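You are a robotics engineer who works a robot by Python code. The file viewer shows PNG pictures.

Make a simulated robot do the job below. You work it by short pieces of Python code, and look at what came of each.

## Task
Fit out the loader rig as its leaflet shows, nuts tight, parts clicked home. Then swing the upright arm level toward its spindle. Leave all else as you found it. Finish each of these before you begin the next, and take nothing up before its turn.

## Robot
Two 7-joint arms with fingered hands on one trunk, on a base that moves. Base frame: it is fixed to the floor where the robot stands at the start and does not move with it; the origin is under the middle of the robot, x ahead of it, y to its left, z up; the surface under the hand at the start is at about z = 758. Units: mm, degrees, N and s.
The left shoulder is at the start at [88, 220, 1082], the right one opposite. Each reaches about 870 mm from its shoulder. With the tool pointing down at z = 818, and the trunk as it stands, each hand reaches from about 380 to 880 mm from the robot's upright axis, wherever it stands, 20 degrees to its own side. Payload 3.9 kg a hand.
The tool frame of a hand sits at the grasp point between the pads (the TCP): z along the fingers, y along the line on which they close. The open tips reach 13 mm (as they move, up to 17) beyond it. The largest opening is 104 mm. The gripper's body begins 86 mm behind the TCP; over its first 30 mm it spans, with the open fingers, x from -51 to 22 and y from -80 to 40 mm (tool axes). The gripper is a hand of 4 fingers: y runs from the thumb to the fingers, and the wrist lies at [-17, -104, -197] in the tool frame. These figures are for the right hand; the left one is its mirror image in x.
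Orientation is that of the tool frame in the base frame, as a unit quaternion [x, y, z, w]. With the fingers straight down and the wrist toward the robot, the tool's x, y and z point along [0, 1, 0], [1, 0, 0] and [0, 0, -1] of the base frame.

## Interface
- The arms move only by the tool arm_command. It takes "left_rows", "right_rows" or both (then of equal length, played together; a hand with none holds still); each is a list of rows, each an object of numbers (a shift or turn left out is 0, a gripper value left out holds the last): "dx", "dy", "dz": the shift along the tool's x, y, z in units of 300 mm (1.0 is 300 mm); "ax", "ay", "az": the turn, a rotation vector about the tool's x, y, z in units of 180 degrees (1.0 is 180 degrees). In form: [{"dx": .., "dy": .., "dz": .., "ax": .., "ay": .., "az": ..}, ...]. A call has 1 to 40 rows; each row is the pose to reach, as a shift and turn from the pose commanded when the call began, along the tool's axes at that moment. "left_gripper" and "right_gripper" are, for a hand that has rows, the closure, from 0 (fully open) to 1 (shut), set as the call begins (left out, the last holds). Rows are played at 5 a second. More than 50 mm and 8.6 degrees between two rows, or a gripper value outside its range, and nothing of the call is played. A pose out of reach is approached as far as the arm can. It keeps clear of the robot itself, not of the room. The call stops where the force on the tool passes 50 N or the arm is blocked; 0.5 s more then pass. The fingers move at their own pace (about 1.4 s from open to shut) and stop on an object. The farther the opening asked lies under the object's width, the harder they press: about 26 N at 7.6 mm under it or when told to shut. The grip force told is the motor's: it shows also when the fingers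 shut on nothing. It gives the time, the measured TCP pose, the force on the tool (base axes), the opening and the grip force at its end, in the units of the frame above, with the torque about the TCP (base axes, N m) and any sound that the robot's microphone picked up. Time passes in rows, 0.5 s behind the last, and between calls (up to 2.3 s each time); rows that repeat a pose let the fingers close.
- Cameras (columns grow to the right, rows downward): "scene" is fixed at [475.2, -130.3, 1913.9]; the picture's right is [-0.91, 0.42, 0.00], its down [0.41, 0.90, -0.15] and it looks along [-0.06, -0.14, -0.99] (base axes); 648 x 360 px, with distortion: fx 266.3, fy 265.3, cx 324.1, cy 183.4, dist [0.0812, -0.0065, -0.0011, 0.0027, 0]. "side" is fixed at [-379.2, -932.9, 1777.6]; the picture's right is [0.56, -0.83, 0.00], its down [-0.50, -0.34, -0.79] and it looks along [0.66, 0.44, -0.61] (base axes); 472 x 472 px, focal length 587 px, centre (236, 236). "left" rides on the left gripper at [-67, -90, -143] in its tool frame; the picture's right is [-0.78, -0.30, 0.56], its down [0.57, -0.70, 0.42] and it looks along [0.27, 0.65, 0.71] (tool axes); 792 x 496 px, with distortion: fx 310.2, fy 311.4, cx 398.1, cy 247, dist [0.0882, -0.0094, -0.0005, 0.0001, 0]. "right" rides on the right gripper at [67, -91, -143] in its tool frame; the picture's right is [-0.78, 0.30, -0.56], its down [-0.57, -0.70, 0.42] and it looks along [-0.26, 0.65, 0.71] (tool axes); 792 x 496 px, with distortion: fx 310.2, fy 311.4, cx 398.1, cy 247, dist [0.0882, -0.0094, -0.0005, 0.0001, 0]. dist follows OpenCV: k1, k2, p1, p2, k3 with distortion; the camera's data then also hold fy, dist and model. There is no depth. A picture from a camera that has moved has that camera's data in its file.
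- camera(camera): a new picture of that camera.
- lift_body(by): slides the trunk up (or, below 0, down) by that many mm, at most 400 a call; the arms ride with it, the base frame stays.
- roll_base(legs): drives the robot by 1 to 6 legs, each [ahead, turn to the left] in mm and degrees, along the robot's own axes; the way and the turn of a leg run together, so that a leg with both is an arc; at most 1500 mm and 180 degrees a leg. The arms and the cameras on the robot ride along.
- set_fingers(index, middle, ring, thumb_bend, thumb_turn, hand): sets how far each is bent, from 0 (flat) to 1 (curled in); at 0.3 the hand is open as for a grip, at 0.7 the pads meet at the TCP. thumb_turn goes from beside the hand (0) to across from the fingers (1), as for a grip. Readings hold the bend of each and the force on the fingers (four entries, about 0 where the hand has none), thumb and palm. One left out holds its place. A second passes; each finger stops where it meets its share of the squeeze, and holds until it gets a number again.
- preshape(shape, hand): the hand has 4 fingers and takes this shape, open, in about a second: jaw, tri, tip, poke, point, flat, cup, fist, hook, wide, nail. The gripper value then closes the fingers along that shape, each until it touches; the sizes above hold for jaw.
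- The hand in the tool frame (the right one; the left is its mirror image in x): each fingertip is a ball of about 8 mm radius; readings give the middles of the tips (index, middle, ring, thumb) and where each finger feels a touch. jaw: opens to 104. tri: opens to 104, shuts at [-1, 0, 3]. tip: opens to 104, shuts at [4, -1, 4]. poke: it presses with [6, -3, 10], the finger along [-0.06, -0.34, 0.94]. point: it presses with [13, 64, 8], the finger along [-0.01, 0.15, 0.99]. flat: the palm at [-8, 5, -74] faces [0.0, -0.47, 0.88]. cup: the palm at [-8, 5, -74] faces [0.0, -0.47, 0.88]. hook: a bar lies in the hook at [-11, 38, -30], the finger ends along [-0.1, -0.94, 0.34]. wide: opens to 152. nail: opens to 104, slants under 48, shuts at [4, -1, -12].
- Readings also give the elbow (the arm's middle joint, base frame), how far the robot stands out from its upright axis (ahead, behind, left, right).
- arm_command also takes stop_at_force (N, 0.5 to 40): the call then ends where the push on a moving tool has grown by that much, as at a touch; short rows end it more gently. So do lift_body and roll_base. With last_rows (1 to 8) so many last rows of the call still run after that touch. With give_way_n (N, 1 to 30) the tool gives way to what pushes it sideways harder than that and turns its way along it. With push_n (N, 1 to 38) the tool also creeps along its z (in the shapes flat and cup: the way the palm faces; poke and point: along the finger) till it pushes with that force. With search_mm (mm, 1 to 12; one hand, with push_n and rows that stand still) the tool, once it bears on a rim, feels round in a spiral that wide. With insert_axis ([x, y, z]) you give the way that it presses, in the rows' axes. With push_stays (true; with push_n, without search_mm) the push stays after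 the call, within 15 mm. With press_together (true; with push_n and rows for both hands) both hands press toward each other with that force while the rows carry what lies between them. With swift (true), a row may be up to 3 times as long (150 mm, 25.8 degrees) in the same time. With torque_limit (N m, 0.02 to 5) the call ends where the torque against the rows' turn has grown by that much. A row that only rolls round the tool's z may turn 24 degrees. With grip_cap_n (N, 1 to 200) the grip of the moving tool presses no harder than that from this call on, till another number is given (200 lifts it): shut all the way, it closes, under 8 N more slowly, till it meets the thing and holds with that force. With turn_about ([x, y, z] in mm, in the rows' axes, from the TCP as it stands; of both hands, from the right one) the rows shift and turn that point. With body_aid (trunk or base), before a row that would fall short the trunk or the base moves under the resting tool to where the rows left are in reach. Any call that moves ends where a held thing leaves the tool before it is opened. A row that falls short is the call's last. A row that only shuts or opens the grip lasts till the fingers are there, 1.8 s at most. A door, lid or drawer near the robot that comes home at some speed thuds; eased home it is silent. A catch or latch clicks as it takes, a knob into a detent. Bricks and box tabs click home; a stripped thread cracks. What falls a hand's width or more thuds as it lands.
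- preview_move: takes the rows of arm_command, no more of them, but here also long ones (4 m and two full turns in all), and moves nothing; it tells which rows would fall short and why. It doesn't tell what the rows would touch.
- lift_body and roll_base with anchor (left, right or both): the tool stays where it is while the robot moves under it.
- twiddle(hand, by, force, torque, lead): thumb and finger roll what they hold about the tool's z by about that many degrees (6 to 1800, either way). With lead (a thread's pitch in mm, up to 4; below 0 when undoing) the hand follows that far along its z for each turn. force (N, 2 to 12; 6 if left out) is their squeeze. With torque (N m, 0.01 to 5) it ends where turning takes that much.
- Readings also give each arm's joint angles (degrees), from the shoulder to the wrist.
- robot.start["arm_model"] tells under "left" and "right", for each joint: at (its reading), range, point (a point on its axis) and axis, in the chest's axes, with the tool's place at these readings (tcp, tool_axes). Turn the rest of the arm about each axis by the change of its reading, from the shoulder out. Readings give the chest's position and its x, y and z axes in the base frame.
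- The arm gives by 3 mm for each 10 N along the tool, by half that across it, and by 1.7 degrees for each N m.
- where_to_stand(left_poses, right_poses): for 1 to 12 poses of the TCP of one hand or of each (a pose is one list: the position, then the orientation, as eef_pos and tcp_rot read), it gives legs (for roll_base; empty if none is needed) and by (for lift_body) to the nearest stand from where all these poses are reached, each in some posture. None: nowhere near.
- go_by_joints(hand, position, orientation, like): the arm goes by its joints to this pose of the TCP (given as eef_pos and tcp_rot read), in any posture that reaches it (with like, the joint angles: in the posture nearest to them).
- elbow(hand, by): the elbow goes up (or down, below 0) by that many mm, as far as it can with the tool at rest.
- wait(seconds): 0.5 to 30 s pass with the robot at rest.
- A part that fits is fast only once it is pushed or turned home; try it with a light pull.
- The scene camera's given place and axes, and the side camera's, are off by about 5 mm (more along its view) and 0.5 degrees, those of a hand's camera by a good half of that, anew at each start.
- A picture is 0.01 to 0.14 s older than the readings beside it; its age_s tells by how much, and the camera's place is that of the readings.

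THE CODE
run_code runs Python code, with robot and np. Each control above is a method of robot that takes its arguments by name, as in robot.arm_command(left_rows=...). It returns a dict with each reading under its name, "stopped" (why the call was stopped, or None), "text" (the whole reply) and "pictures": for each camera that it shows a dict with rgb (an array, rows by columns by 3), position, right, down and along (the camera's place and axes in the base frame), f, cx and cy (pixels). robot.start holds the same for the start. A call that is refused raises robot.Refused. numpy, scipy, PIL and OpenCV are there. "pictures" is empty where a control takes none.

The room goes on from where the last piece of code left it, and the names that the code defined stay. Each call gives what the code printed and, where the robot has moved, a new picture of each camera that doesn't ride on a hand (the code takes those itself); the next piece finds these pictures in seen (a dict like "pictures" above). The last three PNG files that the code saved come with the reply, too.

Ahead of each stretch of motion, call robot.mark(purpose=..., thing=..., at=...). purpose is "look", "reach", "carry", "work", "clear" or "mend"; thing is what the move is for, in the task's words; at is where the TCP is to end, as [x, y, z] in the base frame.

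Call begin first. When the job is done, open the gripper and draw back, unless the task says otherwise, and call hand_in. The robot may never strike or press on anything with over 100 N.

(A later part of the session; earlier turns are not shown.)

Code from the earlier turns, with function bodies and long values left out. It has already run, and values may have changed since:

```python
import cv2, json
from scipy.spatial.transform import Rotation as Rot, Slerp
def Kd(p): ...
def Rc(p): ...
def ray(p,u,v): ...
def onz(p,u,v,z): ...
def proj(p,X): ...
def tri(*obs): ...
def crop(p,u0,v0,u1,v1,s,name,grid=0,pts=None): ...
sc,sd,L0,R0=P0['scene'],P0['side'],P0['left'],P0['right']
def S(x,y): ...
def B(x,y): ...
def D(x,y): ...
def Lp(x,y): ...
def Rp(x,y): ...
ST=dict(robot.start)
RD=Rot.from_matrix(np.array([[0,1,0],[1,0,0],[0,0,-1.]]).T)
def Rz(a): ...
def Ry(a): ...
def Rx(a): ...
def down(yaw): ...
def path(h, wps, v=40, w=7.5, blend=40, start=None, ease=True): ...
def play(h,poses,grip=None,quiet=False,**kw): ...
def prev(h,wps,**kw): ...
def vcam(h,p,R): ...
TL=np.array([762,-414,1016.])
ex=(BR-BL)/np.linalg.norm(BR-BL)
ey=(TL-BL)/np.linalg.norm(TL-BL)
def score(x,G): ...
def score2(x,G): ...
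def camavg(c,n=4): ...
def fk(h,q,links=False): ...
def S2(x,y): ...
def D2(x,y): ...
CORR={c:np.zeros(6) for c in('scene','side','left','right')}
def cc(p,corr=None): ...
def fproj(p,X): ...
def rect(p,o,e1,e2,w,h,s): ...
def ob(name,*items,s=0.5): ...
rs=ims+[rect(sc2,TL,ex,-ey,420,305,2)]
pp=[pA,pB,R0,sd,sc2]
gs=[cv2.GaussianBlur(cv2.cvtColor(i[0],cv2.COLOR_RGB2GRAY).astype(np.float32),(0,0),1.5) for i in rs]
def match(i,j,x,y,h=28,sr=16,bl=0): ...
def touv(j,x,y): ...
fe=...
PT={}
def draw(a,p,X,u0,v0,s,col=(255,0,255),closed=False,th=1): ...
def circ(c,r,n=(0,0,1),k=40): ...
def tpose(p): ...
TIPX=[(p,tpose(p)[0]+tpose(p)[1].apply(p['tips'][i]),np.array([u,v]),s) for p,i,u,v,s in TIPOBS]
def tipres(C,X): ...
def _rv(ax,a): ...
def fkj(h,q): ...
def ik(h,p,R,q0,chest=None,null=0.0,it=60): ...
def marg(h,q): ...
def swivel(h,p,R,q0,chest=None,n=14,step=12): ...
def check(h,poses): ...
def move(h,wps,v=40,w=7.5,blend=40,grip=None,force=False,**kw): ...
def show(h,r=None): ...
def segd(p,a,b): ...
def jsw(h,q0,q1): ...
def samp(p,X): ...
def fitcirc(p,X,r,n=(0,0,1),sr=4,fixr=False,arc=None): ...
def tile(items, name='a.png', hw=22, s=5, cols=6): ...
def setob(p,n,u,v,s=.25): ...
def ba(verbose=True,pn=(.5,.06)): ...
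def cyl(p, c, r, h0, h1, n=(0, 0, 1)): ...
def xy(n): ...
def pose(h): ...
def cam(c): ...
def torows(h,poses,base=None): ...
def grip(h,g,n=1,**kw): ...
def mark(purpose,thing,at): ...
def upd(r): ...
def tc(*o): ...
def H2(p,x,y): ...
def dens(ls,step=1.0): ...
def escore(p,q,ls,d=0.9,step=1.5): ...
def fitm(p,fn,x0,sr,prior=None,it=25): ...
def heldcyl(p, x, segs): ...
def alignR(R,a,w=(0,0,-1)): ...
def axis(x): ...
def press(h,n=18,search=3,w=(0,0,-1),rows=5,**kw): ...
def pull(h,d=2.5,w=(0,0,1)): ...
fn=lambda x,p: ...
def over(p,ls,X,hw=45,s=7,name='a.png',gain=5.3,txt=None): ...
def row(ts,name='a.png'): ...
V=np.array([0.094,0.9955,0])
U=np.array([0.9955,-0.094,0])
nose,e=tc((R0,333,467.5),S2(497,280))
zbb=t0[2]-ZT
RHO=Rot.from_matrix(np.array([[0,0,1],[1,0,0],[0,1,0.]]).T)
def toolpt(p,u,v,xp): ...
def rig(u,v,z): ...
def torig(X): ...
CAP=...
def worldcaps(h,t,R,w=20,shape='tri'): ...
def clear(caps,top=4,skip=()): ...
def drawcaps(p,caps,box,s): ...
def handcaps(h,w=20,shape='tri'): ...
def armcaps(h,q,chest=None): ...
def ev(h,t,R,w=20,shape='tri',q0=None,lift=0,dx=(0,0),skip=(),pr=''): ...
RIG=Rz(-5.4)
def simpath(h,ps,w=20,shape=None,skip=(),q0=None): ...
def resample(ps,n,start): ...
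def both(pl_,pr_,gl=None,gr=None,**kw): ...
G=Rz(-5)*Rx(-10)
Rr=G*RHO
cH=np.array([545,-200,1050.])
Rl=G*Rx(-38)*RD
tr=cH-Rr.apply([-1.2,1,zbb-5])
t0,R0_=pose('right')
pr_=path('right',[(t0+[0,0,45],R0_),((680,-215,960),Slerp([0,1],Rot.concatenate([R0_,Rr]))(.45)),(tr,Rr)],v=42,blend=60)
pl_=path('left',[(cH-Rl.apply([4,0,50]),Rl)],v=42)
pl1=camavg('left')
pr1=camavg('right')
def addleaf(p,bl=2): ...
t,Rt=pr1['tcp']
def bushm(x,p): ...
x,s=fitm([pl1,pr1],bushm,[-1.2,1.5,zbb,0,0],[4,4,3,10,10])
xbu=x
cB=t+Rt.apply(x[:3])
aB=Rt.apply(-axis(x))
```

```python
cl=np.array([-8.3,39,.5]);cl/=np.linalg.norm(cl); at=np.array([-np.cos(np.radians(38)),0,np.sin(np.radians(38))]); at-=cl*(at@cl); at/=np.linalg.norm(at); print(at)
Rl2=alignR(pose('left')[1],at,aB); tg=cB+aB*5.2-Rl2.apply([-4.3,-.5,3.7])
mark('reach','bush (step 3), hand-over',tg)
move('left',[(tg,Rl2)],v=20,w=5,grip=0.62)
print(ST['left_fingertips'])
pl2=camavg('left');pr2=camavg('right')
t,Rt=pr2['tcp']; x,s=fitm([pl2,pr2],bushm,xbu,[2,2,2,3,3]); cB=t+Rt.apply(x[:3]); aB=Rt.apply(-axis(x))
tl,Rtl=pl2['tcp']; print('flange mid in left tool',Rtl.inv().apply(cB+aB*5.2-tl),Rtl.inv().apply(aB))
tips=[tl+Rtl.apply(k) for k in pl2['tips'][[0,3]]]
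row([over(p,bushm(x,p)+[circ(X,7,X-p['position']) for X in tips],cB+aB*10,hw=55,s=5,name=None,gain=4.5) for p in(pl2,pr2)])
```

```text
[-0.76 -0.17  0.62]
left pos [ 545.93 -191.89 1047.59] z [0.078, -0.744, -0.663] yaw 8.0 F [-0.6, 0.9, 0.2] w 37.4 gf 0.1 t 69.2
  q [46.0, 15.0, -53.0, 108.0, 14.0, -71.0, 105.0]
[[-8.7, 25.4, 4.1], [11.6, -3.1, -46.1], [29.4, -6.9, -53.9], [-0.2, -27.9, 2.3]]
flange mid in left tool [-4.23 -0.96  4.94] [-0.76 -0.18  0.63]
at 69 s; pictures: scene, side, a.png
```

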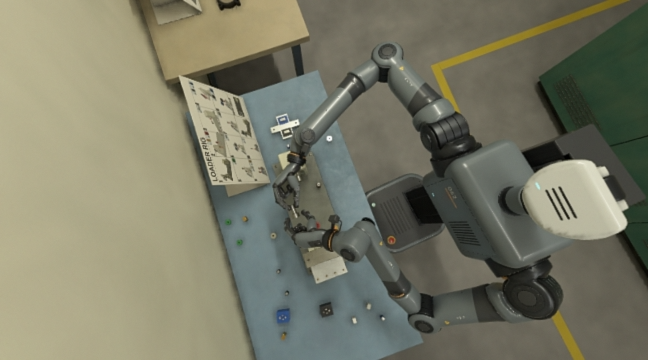

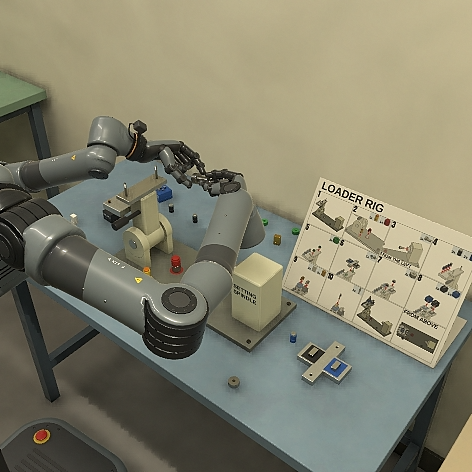

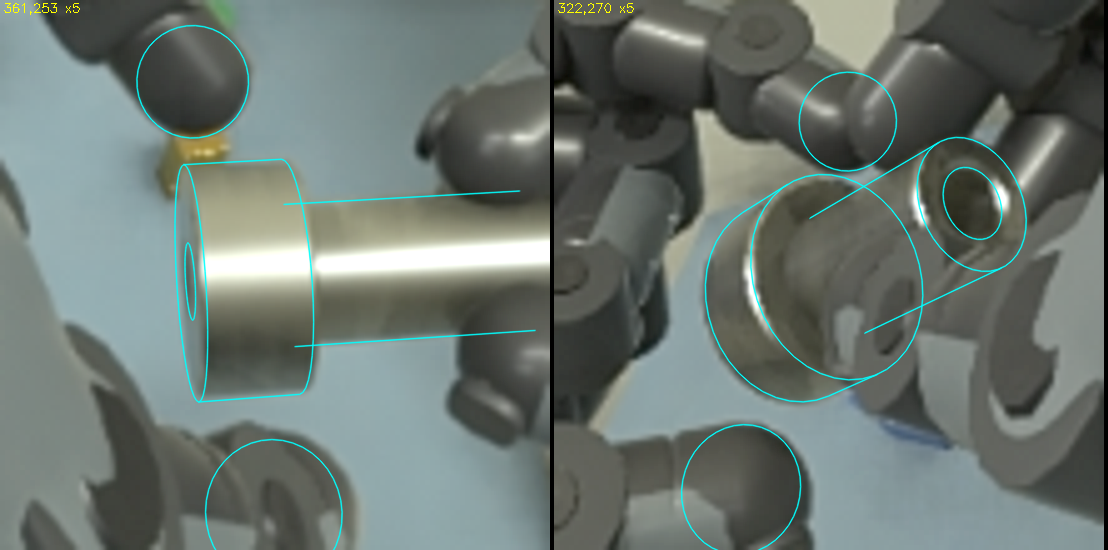

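```python
tl,Rtl=pose('left')
play('left',[(tl+Rtl.apply([-.7,-.4,1.6]),Rtl)],quiet=True)
grip('left',1.0,n=3,grip_cap_n=22); print(ST.get('left_touch'),ST['right_force'],ST['right_finger forces'])
pl2=camavg('left');pr2=camavg('right')
t,Rt=pr2['tcp']; x,s=fitm([pl2,pr2],bushm,xbu,[2,2,2,5,5]); cB=t+Rt.apply(x[:3]); aB=Rt.apply(-axis(x))
tl,Rtl=pl2['tcp']; bl0=Rtl.inv().apply(cB-tl); al0=Rtl.inv().apply(aB); print('back face in left tool',bl0,al0)
for k in pl2['tips'][[0,3]]: d=k-bl0; print('axial',d@al0,'radial',d-al0*(d@al0))
row([over(p,bushm(x,p),cB+aB*10,hw=45,s=5,name=None,gain=4.5) for p in(pl2,pr2)])
```

```text
left pos [ 546.13 -193.67 1046.55] z [0.076, -0.744, -0.663] yaw 7.9 F [0.6, -1.5, 0.9] w 18.1 gf 21.6 t 71.6
  tips [[-7.8, 17.3, 3.8], [11.3, -2.9, -54.5], [30.0, -6.5, -62.9], [1.6, -17.7, 1.3]] ff [21.8, 0.0, 0.0, 0.1, 20.7, 0.1]
[[-7.1, 13.1, 4.1], None, None, [1.3, -10.4, 3.5]] [0.1, 1.5, -0.8] [7.5, 10.1, 0.0, 0.0, 14.6, 0.1]
back face in left tool [ 1.47  1.31 -0.72] [-0.75 -0.19  0.63]
axial 6.741450877960377 radial [-4.2  17.29  0.27]
axial 4.831429528276219 radial [  3.76 -18.08  -1.03]
at 72 s; pictures: scene, side, a.png
```

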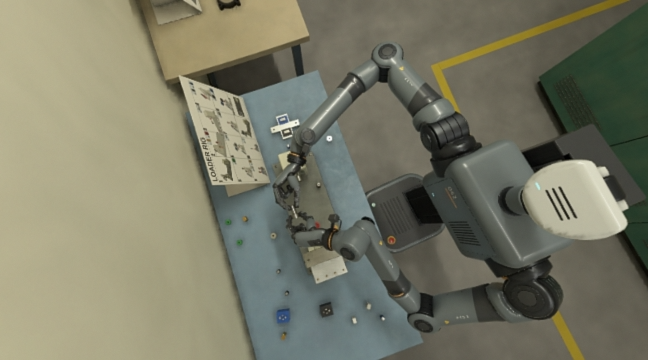

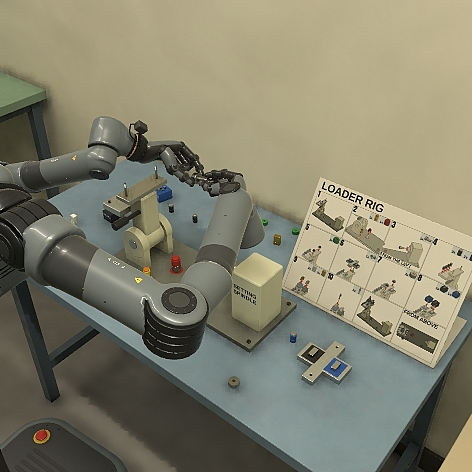

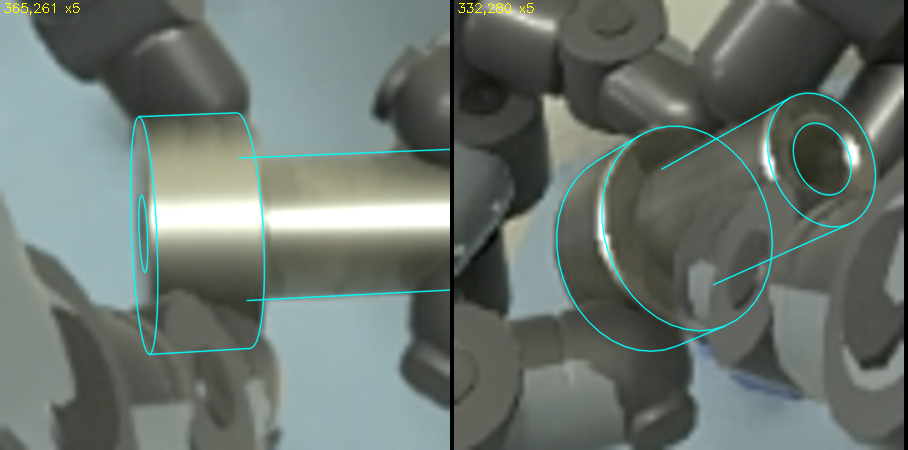

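```python
t,Rt=pose('right'); tg=t+Rt.apply([0,0,-55])
mark('clear','bush (step 3), hand-over',tg)
grip('right',0.68)
move('right',[(tg,Rt)],v=30)
pl3=camavg('left');pr3=camavg('right')
def frame(a):
    a=np.array(a,float)/np.linalg.norm(a); b=np.cross([0,1,0],a); b/=np.linalg.norm(b); return a,b,np.cross(a,b)
def bushL(x,pL,b0,a0):
    a,b,c=frame(a0); tl,Rtl=pL['tcp']; n=a+b*np.tan(np.radians(x[3]))+c*np.tan(np.radians(x[4])); n/=np.linalg.norm(n)
    return b0+x[0]*a+x[1]*b+x[2]*c+5.5*(a-n),n
def bushl(p,pL,b,n):
    tl,Rtl=pL['tcp']; c=tl+Rtl.apply(b); n=Rtl.apply(n)
    return cyl(p,c,13.2,0,11.5,n)+cyl(p,c,8,11.5,41,n)[(2 if p['name']=='right' else 1):]+([] if p['name']=='left' else [circ(c+41*n,4.3,n),circ(c+41*n,8,n)])
x,s=fitm([pl3,pr3],lambda x,p:bushl(p,pl3,*bushL(x,pl3,bl0,al0)),np.zeros(5),[2,2,2,12,12]); print(x,s); bl1,al1=bushL(x,pl3,bl0,al0); print(bl1,al1,ST['left_fingertips'])
def nosem(x,p): 
    c=np.array(x[:3]); return [circ(c,x[3],V),circ(c,8.3,V)]+cyl(p,c,x[3],-20,0,V)[2:]
n0,e=tc((R0,333,467.5),(pl1,150+570/1.6,60+596/1.6)); print(n0,e)
xn,s=fitm([pl1,pl3,R0],nosem,[*n0,17],[5,5,8,2]); print(xn,s)
row([over(p,bushl(p,pl3,bl1,al1),pl3['tcp'][0]+pl3['tcp'][1].apply(bl1+al1*20),hw=50,s=4,name=None,gain=4.5) for p in(pl3,pr3)]+[over(p,nosem(xn,p),xn[:3],hw=(33,50),s=4,name=None,gain=4.5) for p in(pl1,pl3,R0)])
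```

```text
right pos [ 541.19 -232.03 1055.96] z [0.088, 0.981, -0.175] yaw -5.1 F [0.2, 0.1, 0.4] w 32.8 gf 0.0 t 73.2
  tips [[8.3, 23.5, 4.0], [-11.1, 24.8, 4.1], [-29.8, -7.0, -55.0], [-0.6, -25.2, 2.7]] ff [0.0, 0.0, 0.0, 0.0, 0.0, 0.0]
right pos [ 536.8  -286.08 1064.4 ] z [0.089, 0.98, -0.176] yaw -5.2 F [0.9, 0.2, 0.8] w 32.7 gf 0.1 t 74.4
  q [-10.0, 70.0, 11.0, 111.0, 138.0, -38.0, 17.0]
[ 1.15 -0.85 -0.68  1.53  0.25] 12.021942076425088
[ 0.06  0.39 -0.84] [-0.74 -0.19  0.65] [[-7.8, 17.3, 3.8], [11.2, -1.3, -58.5], [29.8, -3.2, -65.0], [0.4, -18.1, 3.0]]
[ 493.18 -333.88  858.51] [1.6, 1.6]
[ 492.61 -329.21  866.18   18.64] 10.835441592961663
at 74 s; pictures: scene, side, a.png
```

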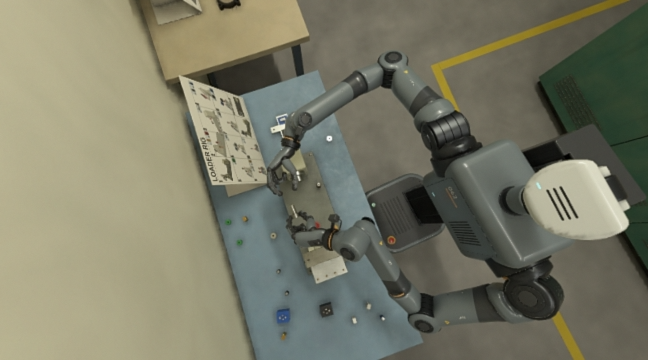

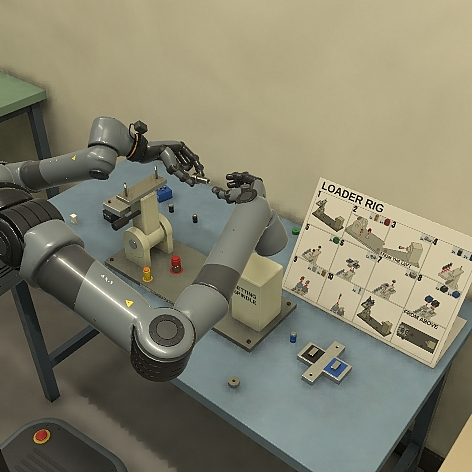

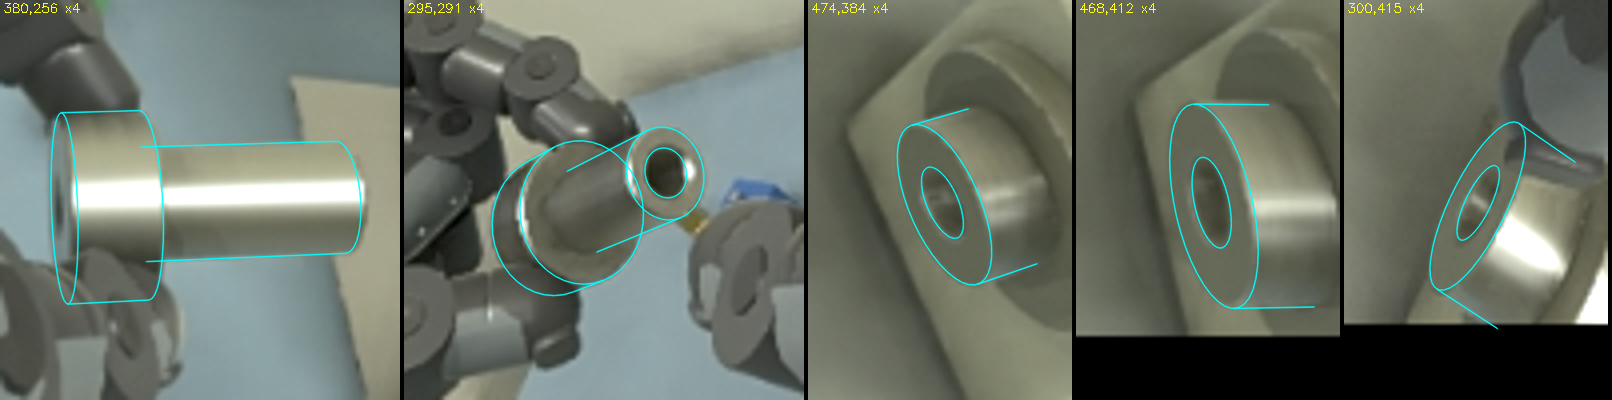

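```python
nose=xn[:3].copy(); CAP['nose']=(nose-V*30,nose-V*17,17)
Ri=alignR(RIG*Rz(13)*Rx(-38)*RD,al1,-V); Ri=Rot.from_rotvec(-U*0+V*np.radians(-10))*Ri
tg=nose+V*15-Ri.apply(bl1+al1*41)
ps=path('left',[(tg+[-5,12,60],Ri),(tg,Ri)],v=35)
print(Ri.apply([0,0,1]),Ri.apply(al1)); simpath('left',ps,20,skip=('tip0','tip3'))
ev('left',tg-V*44,Ri,20)
mark('carry','bush (step 3)',tg)
move('left',[(tg+[-5,12,60],Ri),(tg,Ri)],v=35)
print(clear(armcaps('left',ST['left_joint angles'])))
pl4=camavg('left')
x,s=fitm([pl4],lambda x,p:bushl(p,pl4,*bushL(x,pl4,bl1,al1)),np.zeros(5),[1,1,1,6,6],prior=[.5,.5,.5,.5,.5]); print(x,s)
xn,s=fitm([pl1,pl3,pl4,R0],nosem,xn,[3,3,5,1]); print(xn,s)
over(pl4,bushl(pl4,pl4,bl1,al1)+nosem(xn,pl4),nose+V*20,hw=(100,60),s=6,gain=4.5)
```

```text
[ 0.18 -0.67 -0.72] [-0.09 -1.   -0.  ]
sim left 8 rows [(55, 'f0', 'nose', 7), (58, 'wrist', 'stud1', 2), (59, 'wrist', 'top', 3)] margin 23 [32, 0, -69, 81, -23, -51, 114]
 [36, -7, -71, 71, -23, -50, 118] e0 m16 el [238.0, 141.0, 971.0] [('tip3', 'nose', 3), ('tip0', 'nose', 4), ('f0', 'nose', 15)]
left pos [ 497.4  -273.66  865.86] z [0.186, -0.67, -0.718] yaw 5.9 F [0.4, 0.2, 0.8] w 18.1 gf 21.6 t 76.4
  q [42.0, 5.0, -78.0, 83.0, -18.0, -54.0, 125.0]
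[('fore', 'handle', 53), ('wrist', 'handle', 66), ('wrist', 'top', 73), ('wrist', 'ears', 88)]
[ 0.32  0.32  0.32 -1.93 -3.39] 9.337293920801237
[ 492.83 -329.84  864.5    18.72] 10.460416688340924
at 76 s; pictures: scene, side, a.png
```

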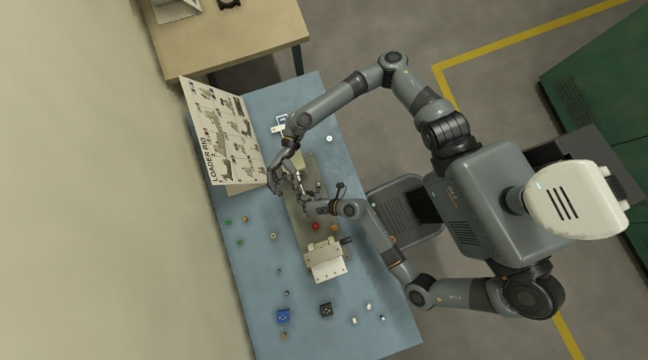

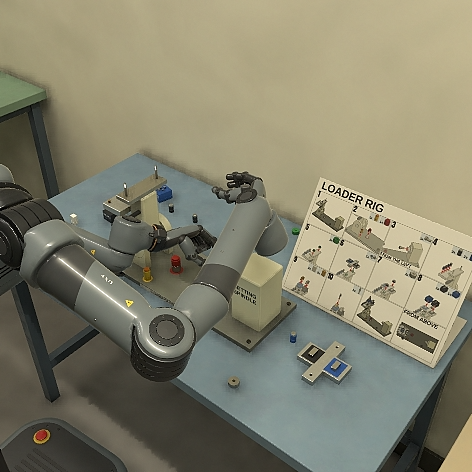

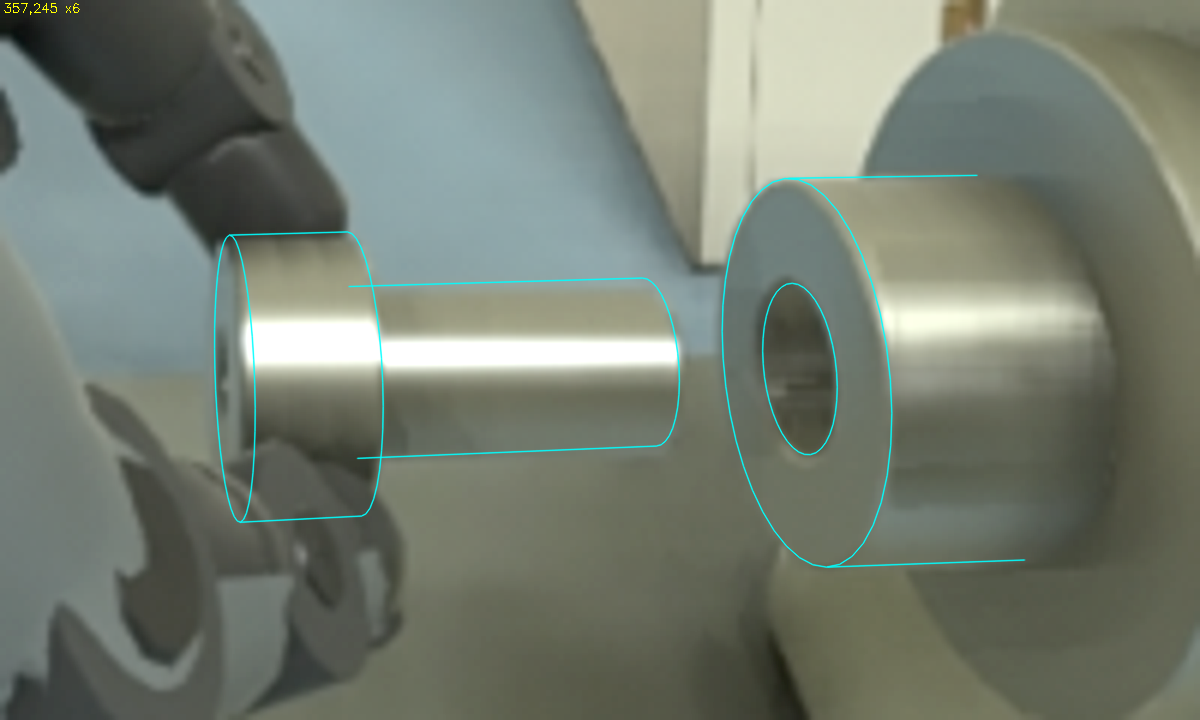

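```python
nose=np.array([492.8,-329.8,864.7])
tl,Rtl=pose('left'); tip=tl+Rtl.apply(bl1+al1*41); print('tip',tip-nose,Rtl.apply(al1))
Ri=alignR(Rtl,al1,-V); f=lambda d:(nose+V*d-Ri.apply(bl1+al1*41),Ri)
mark('work','bush (step 3)',f(-29.5)[0])
r=play('left',[f(d) for d in(9,4,1,-1.5,-4,-8,-13,-18,-23,-26,-28)],stop_at_force=4)
pl5=camavg('left'); tl,Rtl=pl5['tcp']; print('tip',tl+Rtl.apply(bl1+al1*41)-nose)
over(pl5,bushl(pl5,pl5,bl1,al1)+nosem(xn,pl5),nose+V*10,hw=(70,50),s=5,gain=4.5)
```

```text
tip [ 1.18 15.95  1.78] [-0.09 -1.   -0.  ]
left pos [ 493.2  -316.5   863.36] z [0.178, -0.671, -0.72] yaw 5.4 F [-0.7, 0.8, 0.9] w 18.1 gf 22.3 t 79.2
tip [ -3.36 -26.86  -0.8 ]
at 79 s; pictures: scene, side, a.png
```

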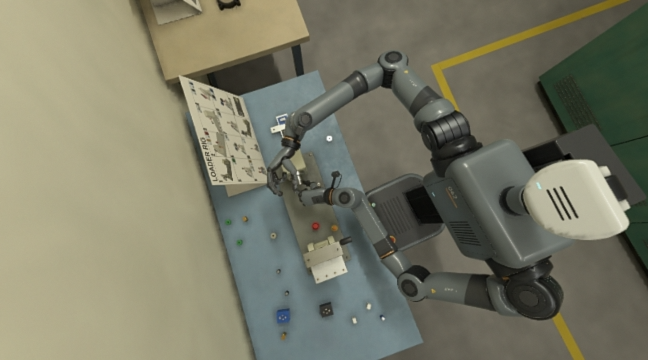

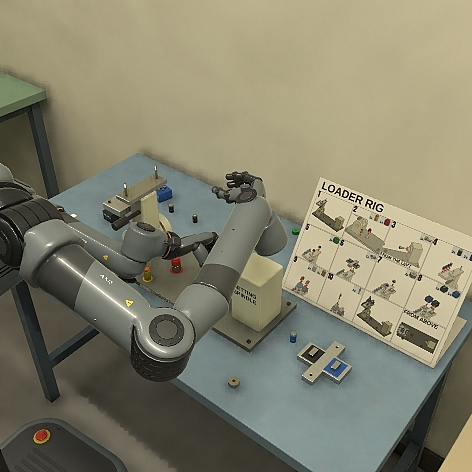

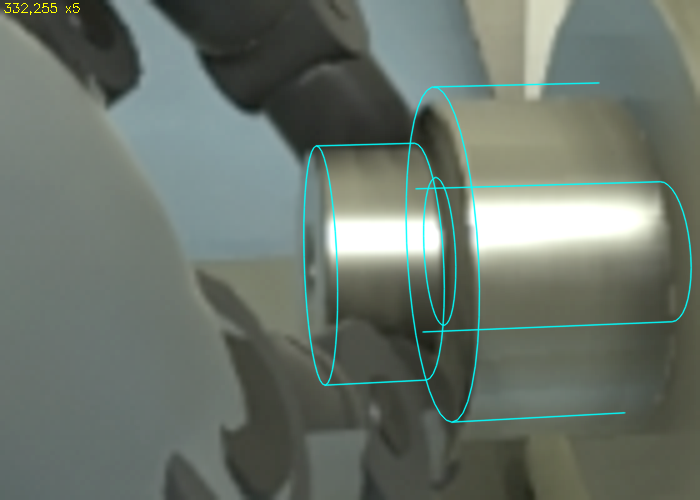

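```python
r=press('left',16,2,w=-V)
print(ST['left_fingertips'],ST.get('left_touch'))
if 'snap' in r['text']: pull('left',4.5,w=V)
pl5=camavg('left')
over(pl5,[],nose+V*10,hw=(70,50),s=5,gain=4.5)
```

```text
left pos [ 492.94 -317.66  864.61] z [0.18, -0.672, -0.718] yaw 5.5 F [3.5, 2.0, 0.7] w 17.9 gf 21.9 t 96.2
  > the left tool went since the first touch: [-0.9, 1.4, 0.2]
  moved [-0.27 -1.16  1.25] ff [23.8, 0.1, 0.1, 0.0, 22.3, 0.1] meanF [-0.12, 4.35, 0.22]
[[-8.6, 15.9, 3.4], [11.2, -1.3, -58.5], [29.8, -3.2, -65.0], [-0.1, -17.7, 3.5]] [[-7.6, 12.6, 5.7], None, None, [-1.9, -12.4, 2.3]]
at 96 s; pictures: scene, side, a.png
```

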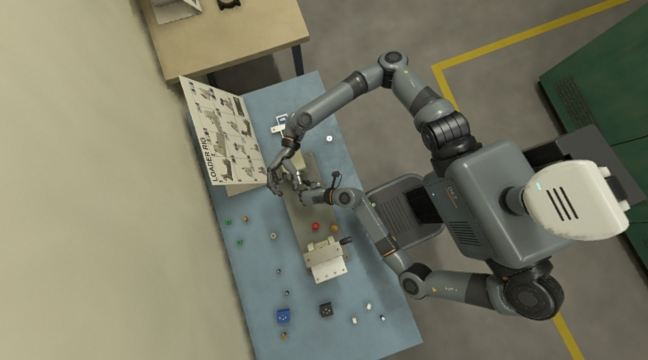

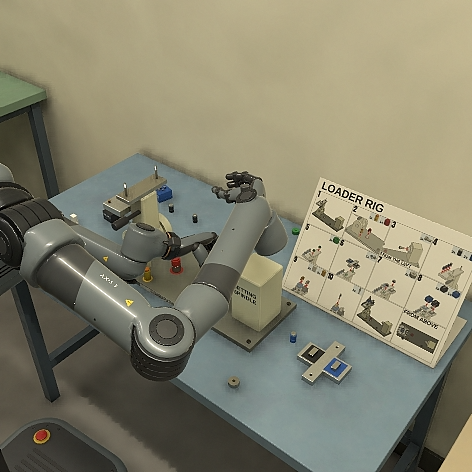

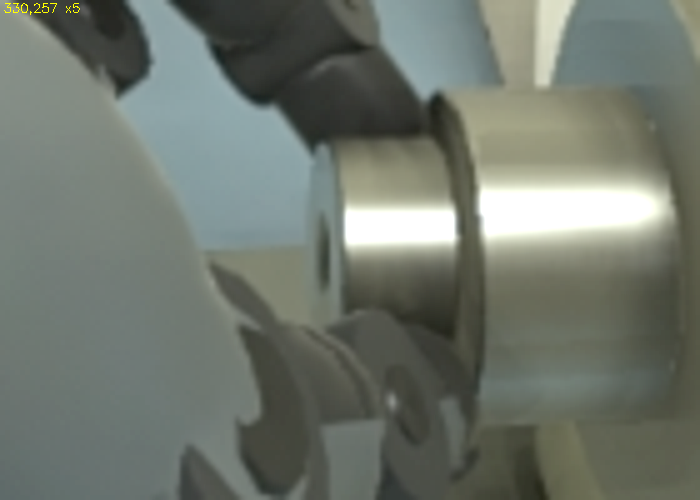

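```python
mark('work','bush (step 3)',pose('left')[0]-V*2)
r=press('left',20,0,w=-V,rows=7)
print(ST['left_fingertips'],ST.get('left_touch'))
pl5=camavg('left')
over(pl5,[],nose+V*10,hw=(70,50),s=5,gain=4.5)
```

```text
left pos [ 494.68 -319.95  864.57] z [0.192, -0.667, -0.72] yaw 6.6 F [0.9, 19.2, 0.5] w 17.7 gf 21.9 t 97.8
  moved [ 1.74 -2.29 -0.04] ff [37.0, 0.1, 0.1, 0.1, 21.7, 0.1] meanF [0.79, 14.99, 0.96]
[[-8.5, 14.8, 4.4], [11.2, -1.3, -58.5], [29.8, -3.2, -65.0], [3.8, -17.3, 1.7]] [[-8.5, 13.4, 6.5], None, None, [2.0, -13.5, 2.8]]
at 98 s; pictures: scene, side, a.png
```

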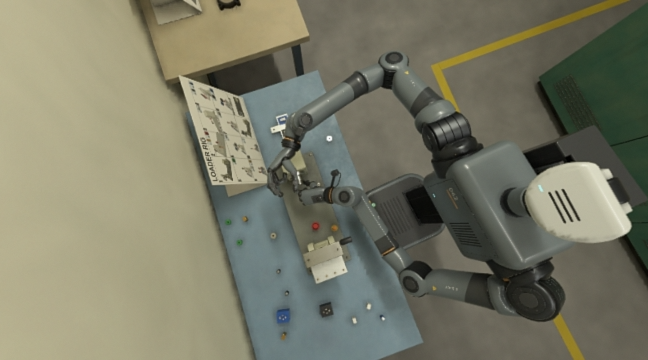

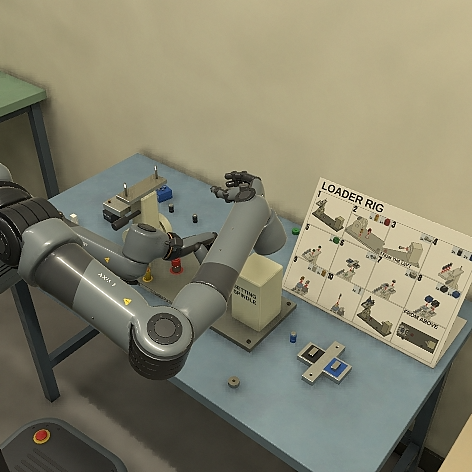

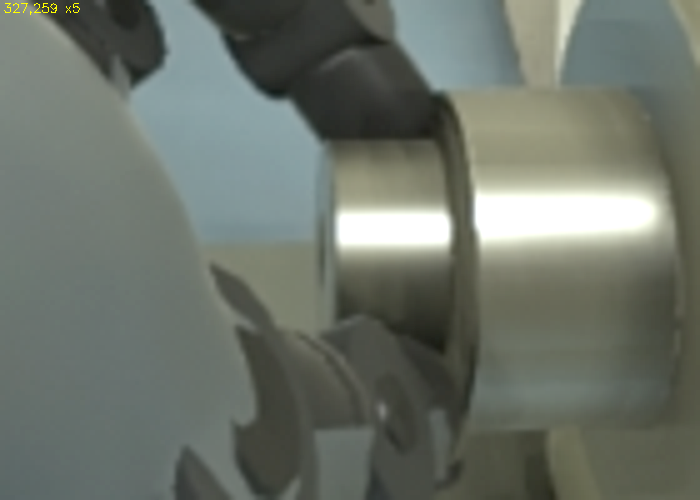

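```python
tl,Rtl=pose('left')
mark('work','bush (step 3), press home',nose+V*19)
play('left',[(tl+V*4,Rtl)]*2,grip=0.64)
Rp_=alignR(Rtl,[-.74,-.19,.65],-V)
tg=nose+V*(11.5+2+7+5)-Rp_.apply([-2.5,0,3.5])
move('left',[(tg,Rp_)],v=12)
grip('left',1.0,grip_cap_n=15)
pl5=camavg('left')
over(pl5,[],nose+V*10,hw=(70,50),s=5,gain=4.5)
```

```text
left pos [ 492.07 -321.95  863.97] z [0.183, -0.672, -0.718] yaw 5.9 F [-1.7, 13.8, -0.2] w 25.5 gf 0.0 t 98.7
left pos [ 492.56 -304.54  865.38] z [0.181, -0.667, -0.723] yaw 5.2 F [0.6, 0.5, -0.4] w 38.2 gf 0.1 t 100.1
  q [49.0, 1.0, -83.0, 77.0, -14.0, -54.0, 132.0]
left pos [ 492.27 -304.31  865.32] z [0.18, -0.667, -0.723] yaw 5.2 F [-1.8, 1.1, -0.5] w 6.3 gf 6.0 t 101.8
  tips [[-7.6, 15.0, 4.4], [11.1, -3.4, -45.6], [29.9, -7.3, -54.1], [0.3, -9.0, 3.3]] ff [0.8, 0.0, 0.0, 0.0, 1.0, 0.0]
at 102 s; pictures: scene, side, a.png
```

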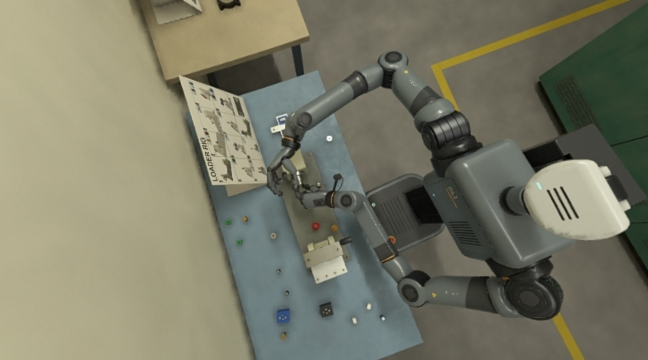

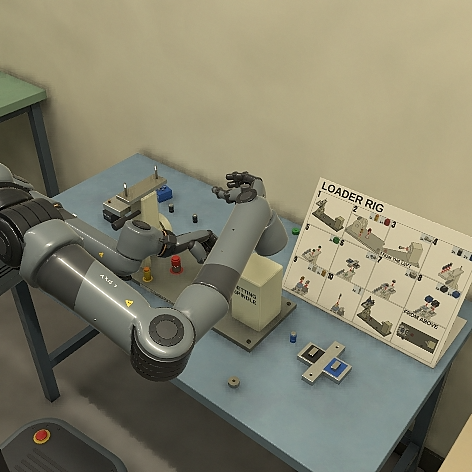

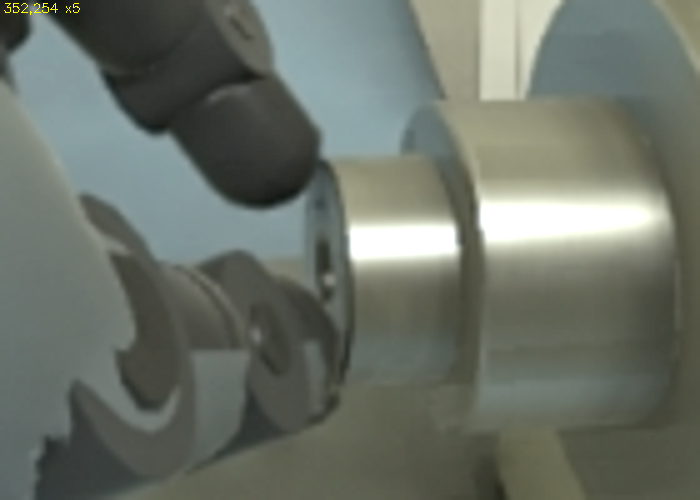

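```python
r=press('left',16,0,w=-V,rows=7)
print(ST['left_fingertips'],ST.get('left_touch'))
pl5=camavg('left')
over(pl5,[],nose+V*10,hw=(70,50),s=5,gain=4.5)
```

```text
left pos [ 499.86 -305.99  864.62] z [0.197, -0.66, -0.725] yaw 6.6 F [1.7, 3.3, 0.1] w 7.5 gf 14.7 t 103.8
  > stopped in row 7 (left hand): the held thing left the tool; the commanded pose is now the measured one
  moved [ 7.65 -1.6  -0.96] ff [0.0, 0.1, 0.1, 0.0, 0.1, 0.0] meanF [1.23, 10.77, 0.04]
[[-7.2, 6.3, 1.9], [11.6, -2.6, -57.0], [30.3, -4.1, -64.0], [1.7, 0.5, -0.3]] None
at 105 s; pictures: scene, side, a.png
```

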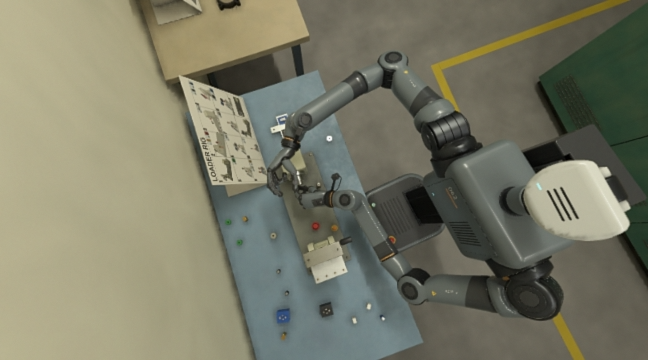

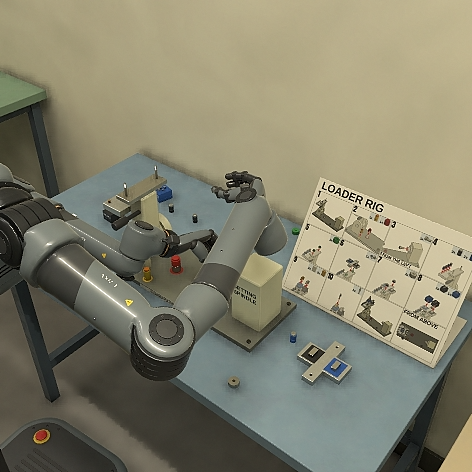

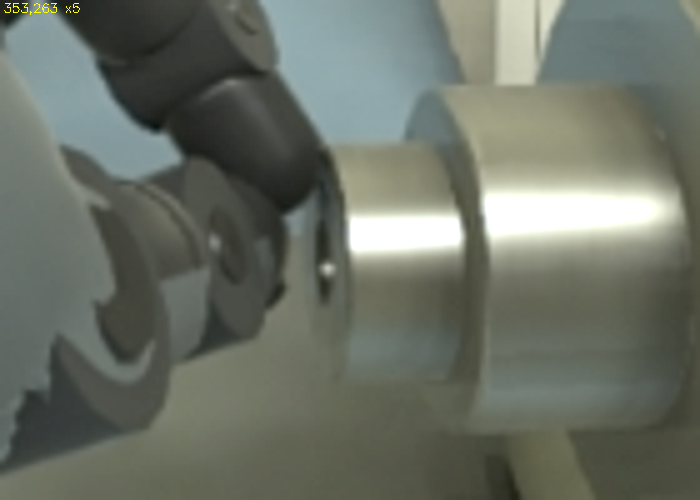

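```python
print(r['text'][-400:])
xn5,s=fitm(pl5,lambda x,p:[circ(x,18.7,V)]+cyl(p,x,18.7,-20,0,V)[1:],nose,[2,2,2],prior=[.3,.3,.3]); print(xn5,s)
fm=lambda x,p:cyl(p,xn5+U*x[2]+[0,0,x[3]],13.2,x[0],x[1],V)+[circ(xn5+V*x[1]+U*x[2]+[0,0,x[3]],4.3,V)]
x,s=fitm(pl5,fm,[1,12.5,0,0],[3,3,1.5,1.5]); print(x,s)
row([over(pl5,ls,nose+V*3,hw=(42,42),s=8,gain=5.5,name=None) for ls in([],fm(x,pl5)+[circ(xn5,18.7,V),circ(xn5,13.2,V)])])
```

```text
out the tool's z of: [50.0, -30.0]
trunk travel left (down, up): [-652.0, 288.0]
robot x, y, heading: [-1.4, -1.0, -0.0]
stands out: [596.0, 235.0, 292.0, 565.0]
chest position: [0.2, 0.6, 1199.3]
chest axes: [[1.0, -0.0007, -0.0003], [0.0007, 1.0, -0.0007], [0.0003, 0.0007, 1.0]]
stops so far: 1
stopped in row 7 (left hand): the held thing left the tool; the commanded pose is now the measured one
[ 491.85 -329.07  865.06] 8.950086367855583
[ 0.56 11.77  0.82 -1.28] 10.71320324125428
at 105 s; pictures: a.png
```

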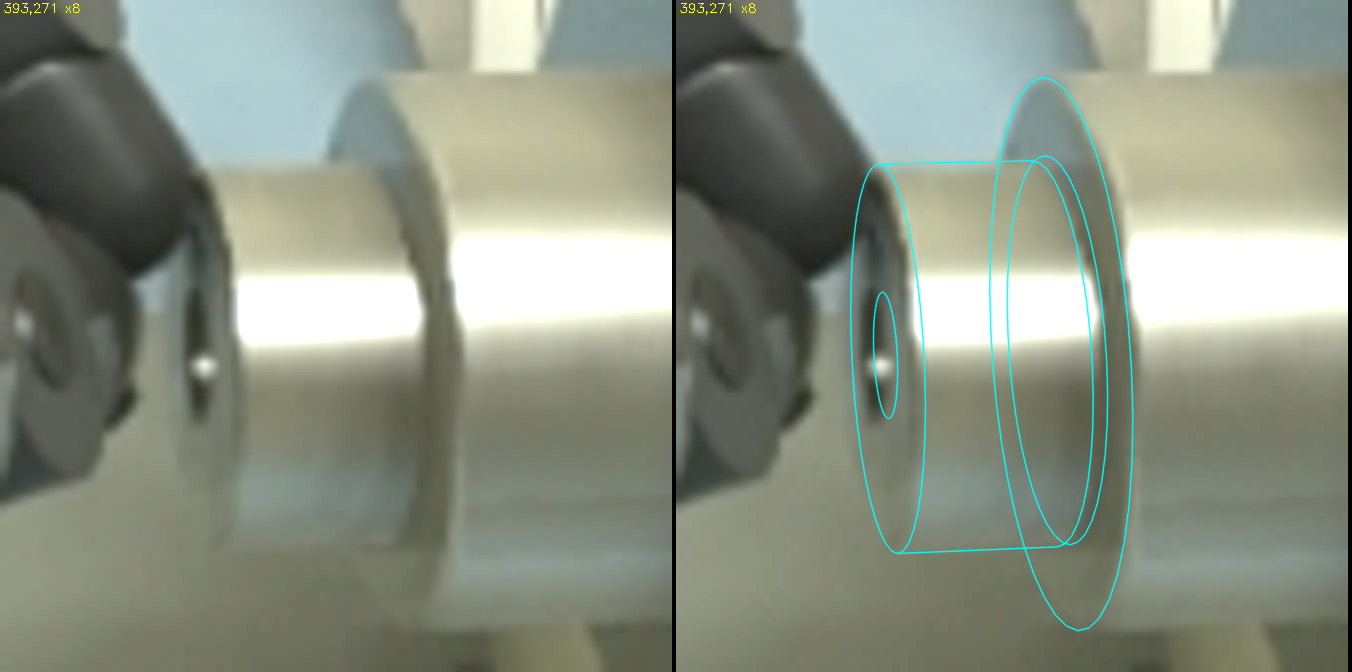

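```python
tl,Rtl=pose('left'); tips=np.array(ST['left_fingertips'])[[0,3]]; mid=tl+Rtl.apply(tips.mean(0))-nose; lat=mid-V*(mid@V); print(mid@V,lat,[(Rtl.apply(k)+tl-nose)@V for k in tips])
mark('work','bush (step 3), press home',tl-lat)
play('left',[(tl+V*3-lat*.3,Rtl),(tl+V*3-lat,Rtl)],quiet=True)
tl,Rtl=pose('left')
r=play('left',[(tl-V*d,Rtl) for d in np.arange(2,18,1.5)],stop_at_force=22)
print(ST['left_fingertips'],ST.get('left_touch'),ST['left_finger forces'])
pl5=camavg('left')
over(pl5,[],nose+V*10,hw=(70,50),s=5,gain=4.5)
```

```text
22.675971872281135 [ 8.23 -0.77  1.61] [np.float64(19.268368067007202), np.float64(26.083575677555064)]
left pos [ 496.55 -307.65  860.95] z [0.215, -0.653, -0.726] yaw 8.0 F [2.4, 6.2, 0.2] w 5.6 gf 14.7 t 108.4
  > stopped in row 11 (left hand): the force on the tool changed by as much as was asked; the commanded pose now lies on the row's line, as far along as the tool got
[[-6.2, 7.5, 2.6], [10.9, -2.1, -56.5], [30.1, -4.9, -64.4], [0.8, 2.4, -1.1]] None [0.0, 0.0, 0.0, 0.0, 0.0, 0.1]
at 108 s; pictures: scene, side, a.png
```

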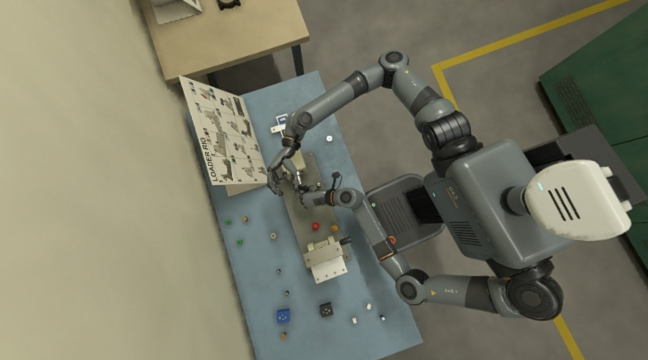

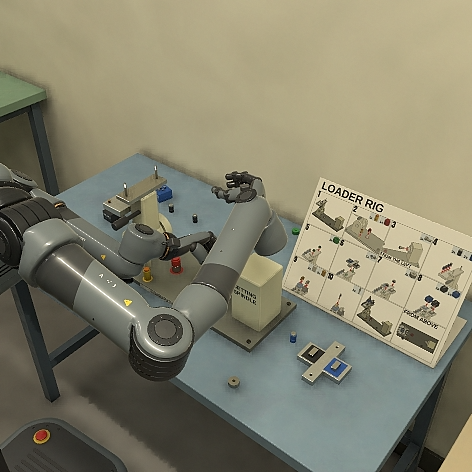

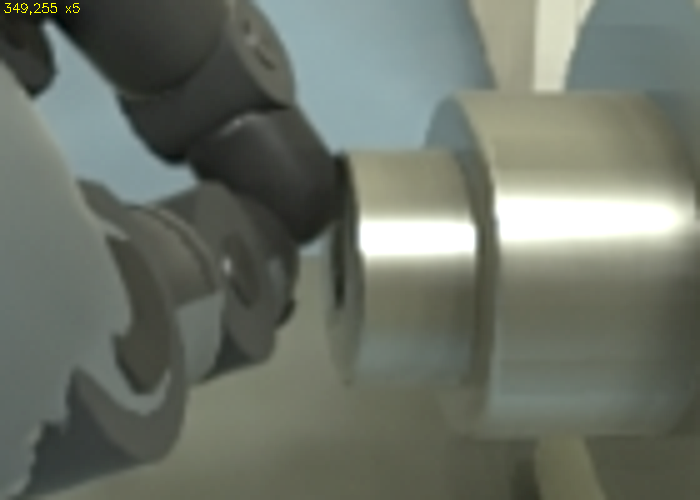

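```python
tl,Rtl=pose('left'); Rp_=alignR(Rtl,[-.76,-.17,.62],-V)
mark('work','bush (step 3), light pull',nose+V*9)
play('left',[(tl+V*4,Rtl),(nose+V*26-Rp_.apply([-4,-.5,3.5]),Rp_)],quiet=True)
grip('left',0.62)
move('left',[(nose+V*9-Rp_.apply([-4,-.5,3.5]),Rp_)],v=12)
grip('left',1.0,n=2,grip_cap_n=15); print(ST.get('left_touch'))
pa=camavg('left')
f=pull('left',3,w=V)
pb=camavg('left')
row([over(p,[],nose+V*5,hw=(50,45),s=5,gain=4.5,name=None) for p in(pa,pb)])
```

```text
left pos [ 493.17 -301.27  864.95] z [0.177, -0.641, -0.747] yaw 4.3 F [0.0, -0.1, 0.5] w 38.1 gf 0.0 t 110.6
  tips [[-8.5, 26.3, 3.9], [10.9, -3.6, -46.5], [30.1, -6.9, -54.5], [0.3, -29.1, 3.2]] ff [0.0, 0.1, 0.1, 0.1, 0.0, 0.1]
left pos [ 494.59 -314.23  865.57] z [0.178, -0.642, -0.746] yaw 4.3 F [0.2, 0.2, -0.5] w 38.3 gf 0.1 t 111.5
  q [53.0, -1.0, -86.0, 74.0, -10.0, -55.0, 132.0]
left pos [ 495.23 -313.86  865.55] z [0.18, -0.642, -0.746] yaw 4.4 F [0.8, -0.4, 0.3] w 20.3 gf 15.0 t 113.2
  tips [[-7.3, 15.3, 4.6], [11.7, -4.5, -51.5], [28.8, -6.4, -61.1], [2.5, -21.3, 1.7]] ff [13.6, 0.0, 0.0, 0.0, 12.6, 0.0]
[[-7.1, 11.1, 4.2], None, None, [0.5, -14.0, 2.3]]
left pos [ 494.27 -313.39  864.01] z [0.179, -0.641, -0.746] yaw 4.3 F [1.4, -1.3, 0.5] w 19.6 gf 15.3 t 114.3
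  pull: moved 0.4 of 3.0, force 0.3 [ 0.94 -0.37  0.35]
at 114 s; pictures: scene, side, a.png
```

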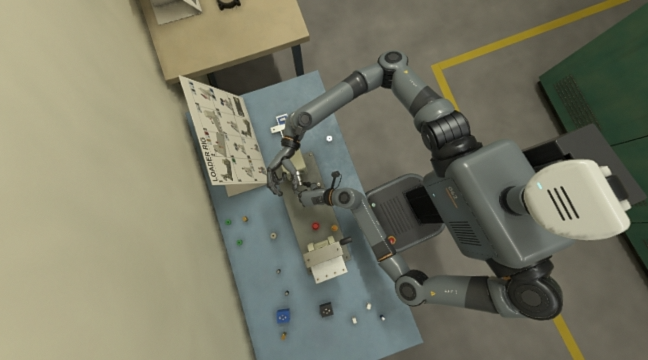

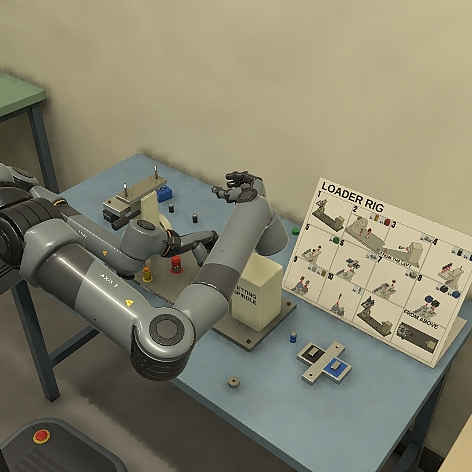

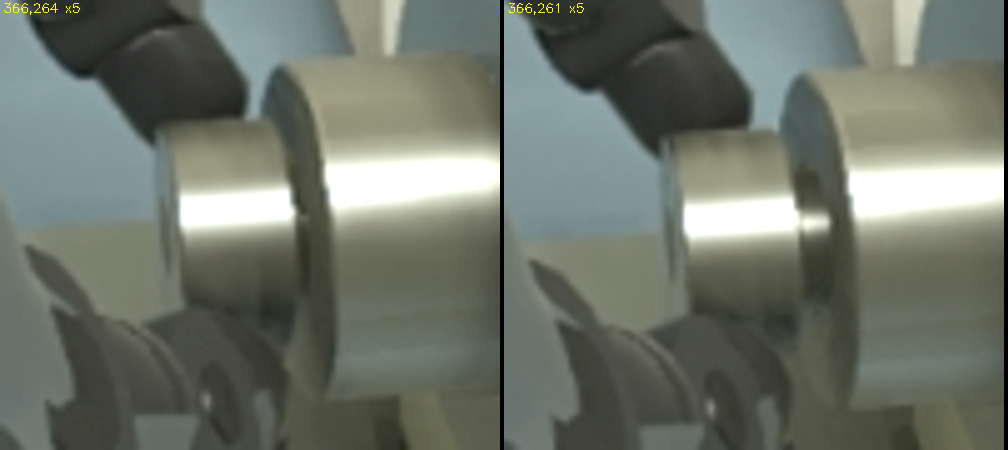

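```python
tl,Rtl=pb['tcp']
xn5,s=fitm(pb,lambda x,p:[circ(x,18.7,V)]+cyl(p,x,18.7,-20,0,V)[1:],nose,[2.5,2.5,2.5],prior=[.3,.3,.3]); print(xn5,s)
fm=lambda x,p:cyl(p,xn5+U*x[1]+[0,0,x[2]],13.2,x[0],x[0]+11.5,V)
x,s=fitm(pb,fm,[3,0,0],[3,1,1],prior=[0,.3,.3]); print(x,s)
back=xn5+U*x[1]+[0,0,x[2]]+V*(x[0]+11.5); bl2=Rtl.inv().apply(back-tl); al2=Rtl.inv().apply(-V); print(bl2,al2)
for k in pb['tips'][[0,3]]: d=k-bl2; print('axial',d@al2,'radial',d-al2*(d@al2))
for k in [ST['left_touch'][0],ST['left_touch'][3]]: d=np.array(k)-bl2; print('touch axial',d@al2,'radial',d-al2*(d@al2))
over(pb,fm(x,pb)+[circ(xn5,18.7,V)],nose+V*5,hw=(50,45),s=6,gain=4.5)
```

```text
[ 489.61 -330.83  865.34] 9.183799967246813
[ 4.91 -0.05 -0.2 ] 10.465814737912625
[-1.74 -3.01 -0.71] [-0.77 -0.17  0.62]
axial 4.411181797494388 radial [-3.08 19.74  1.47]
axial 2.1170333091690474 radial [  5.06 -15.54   2.09]
touch axial 4.970997004230208 radial [-1.85 14.63  1.62]
touch axial 1.9980224631459735 radial [  3.47 -10.16   1.56]
at 114 s; pictures: a.png
```

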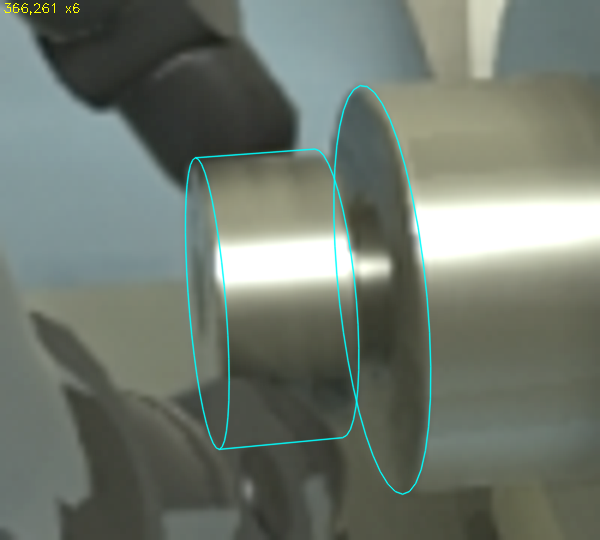

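```python
mark('work','bush (step 3), press home',pose('left')[0]-V*5)
r=press('left',22,0,w=-V,rows=12,grip_cap_n=26,left_gripper=1.0)
print(ST['left_fingertips'],ST.get('left_touch'))
pl5=camavg('left')
over(pl5,[],nose+V*5,hw=(50,45),s=6,gain=4.5)
```

```text
left pos [ 496.68 -319.    864.95] z [0.191, -0.637, -0.747] yaw 5.5 F [-4.1, 22.4, 2.9] w 16.7 gf 26.0 t 116.9
  moved [ 2.41 -5.6   0.94] ff [36.7, 0.0, 0.0, 0.0, 27.8, 0.1] meanF [-2.38, 16.94, 2.64]
[[-7.8, 13.6, 4.2], [11.0, -2.6, -58.5], [30.6, -5.1, -63.8], [4.4, -19.4, 2.4]] [[-8.2, 11.1, 6.4], None, None, [3.9, -14.2, 1.5]]
at 117 s; pictures: scene, side, a.png
```

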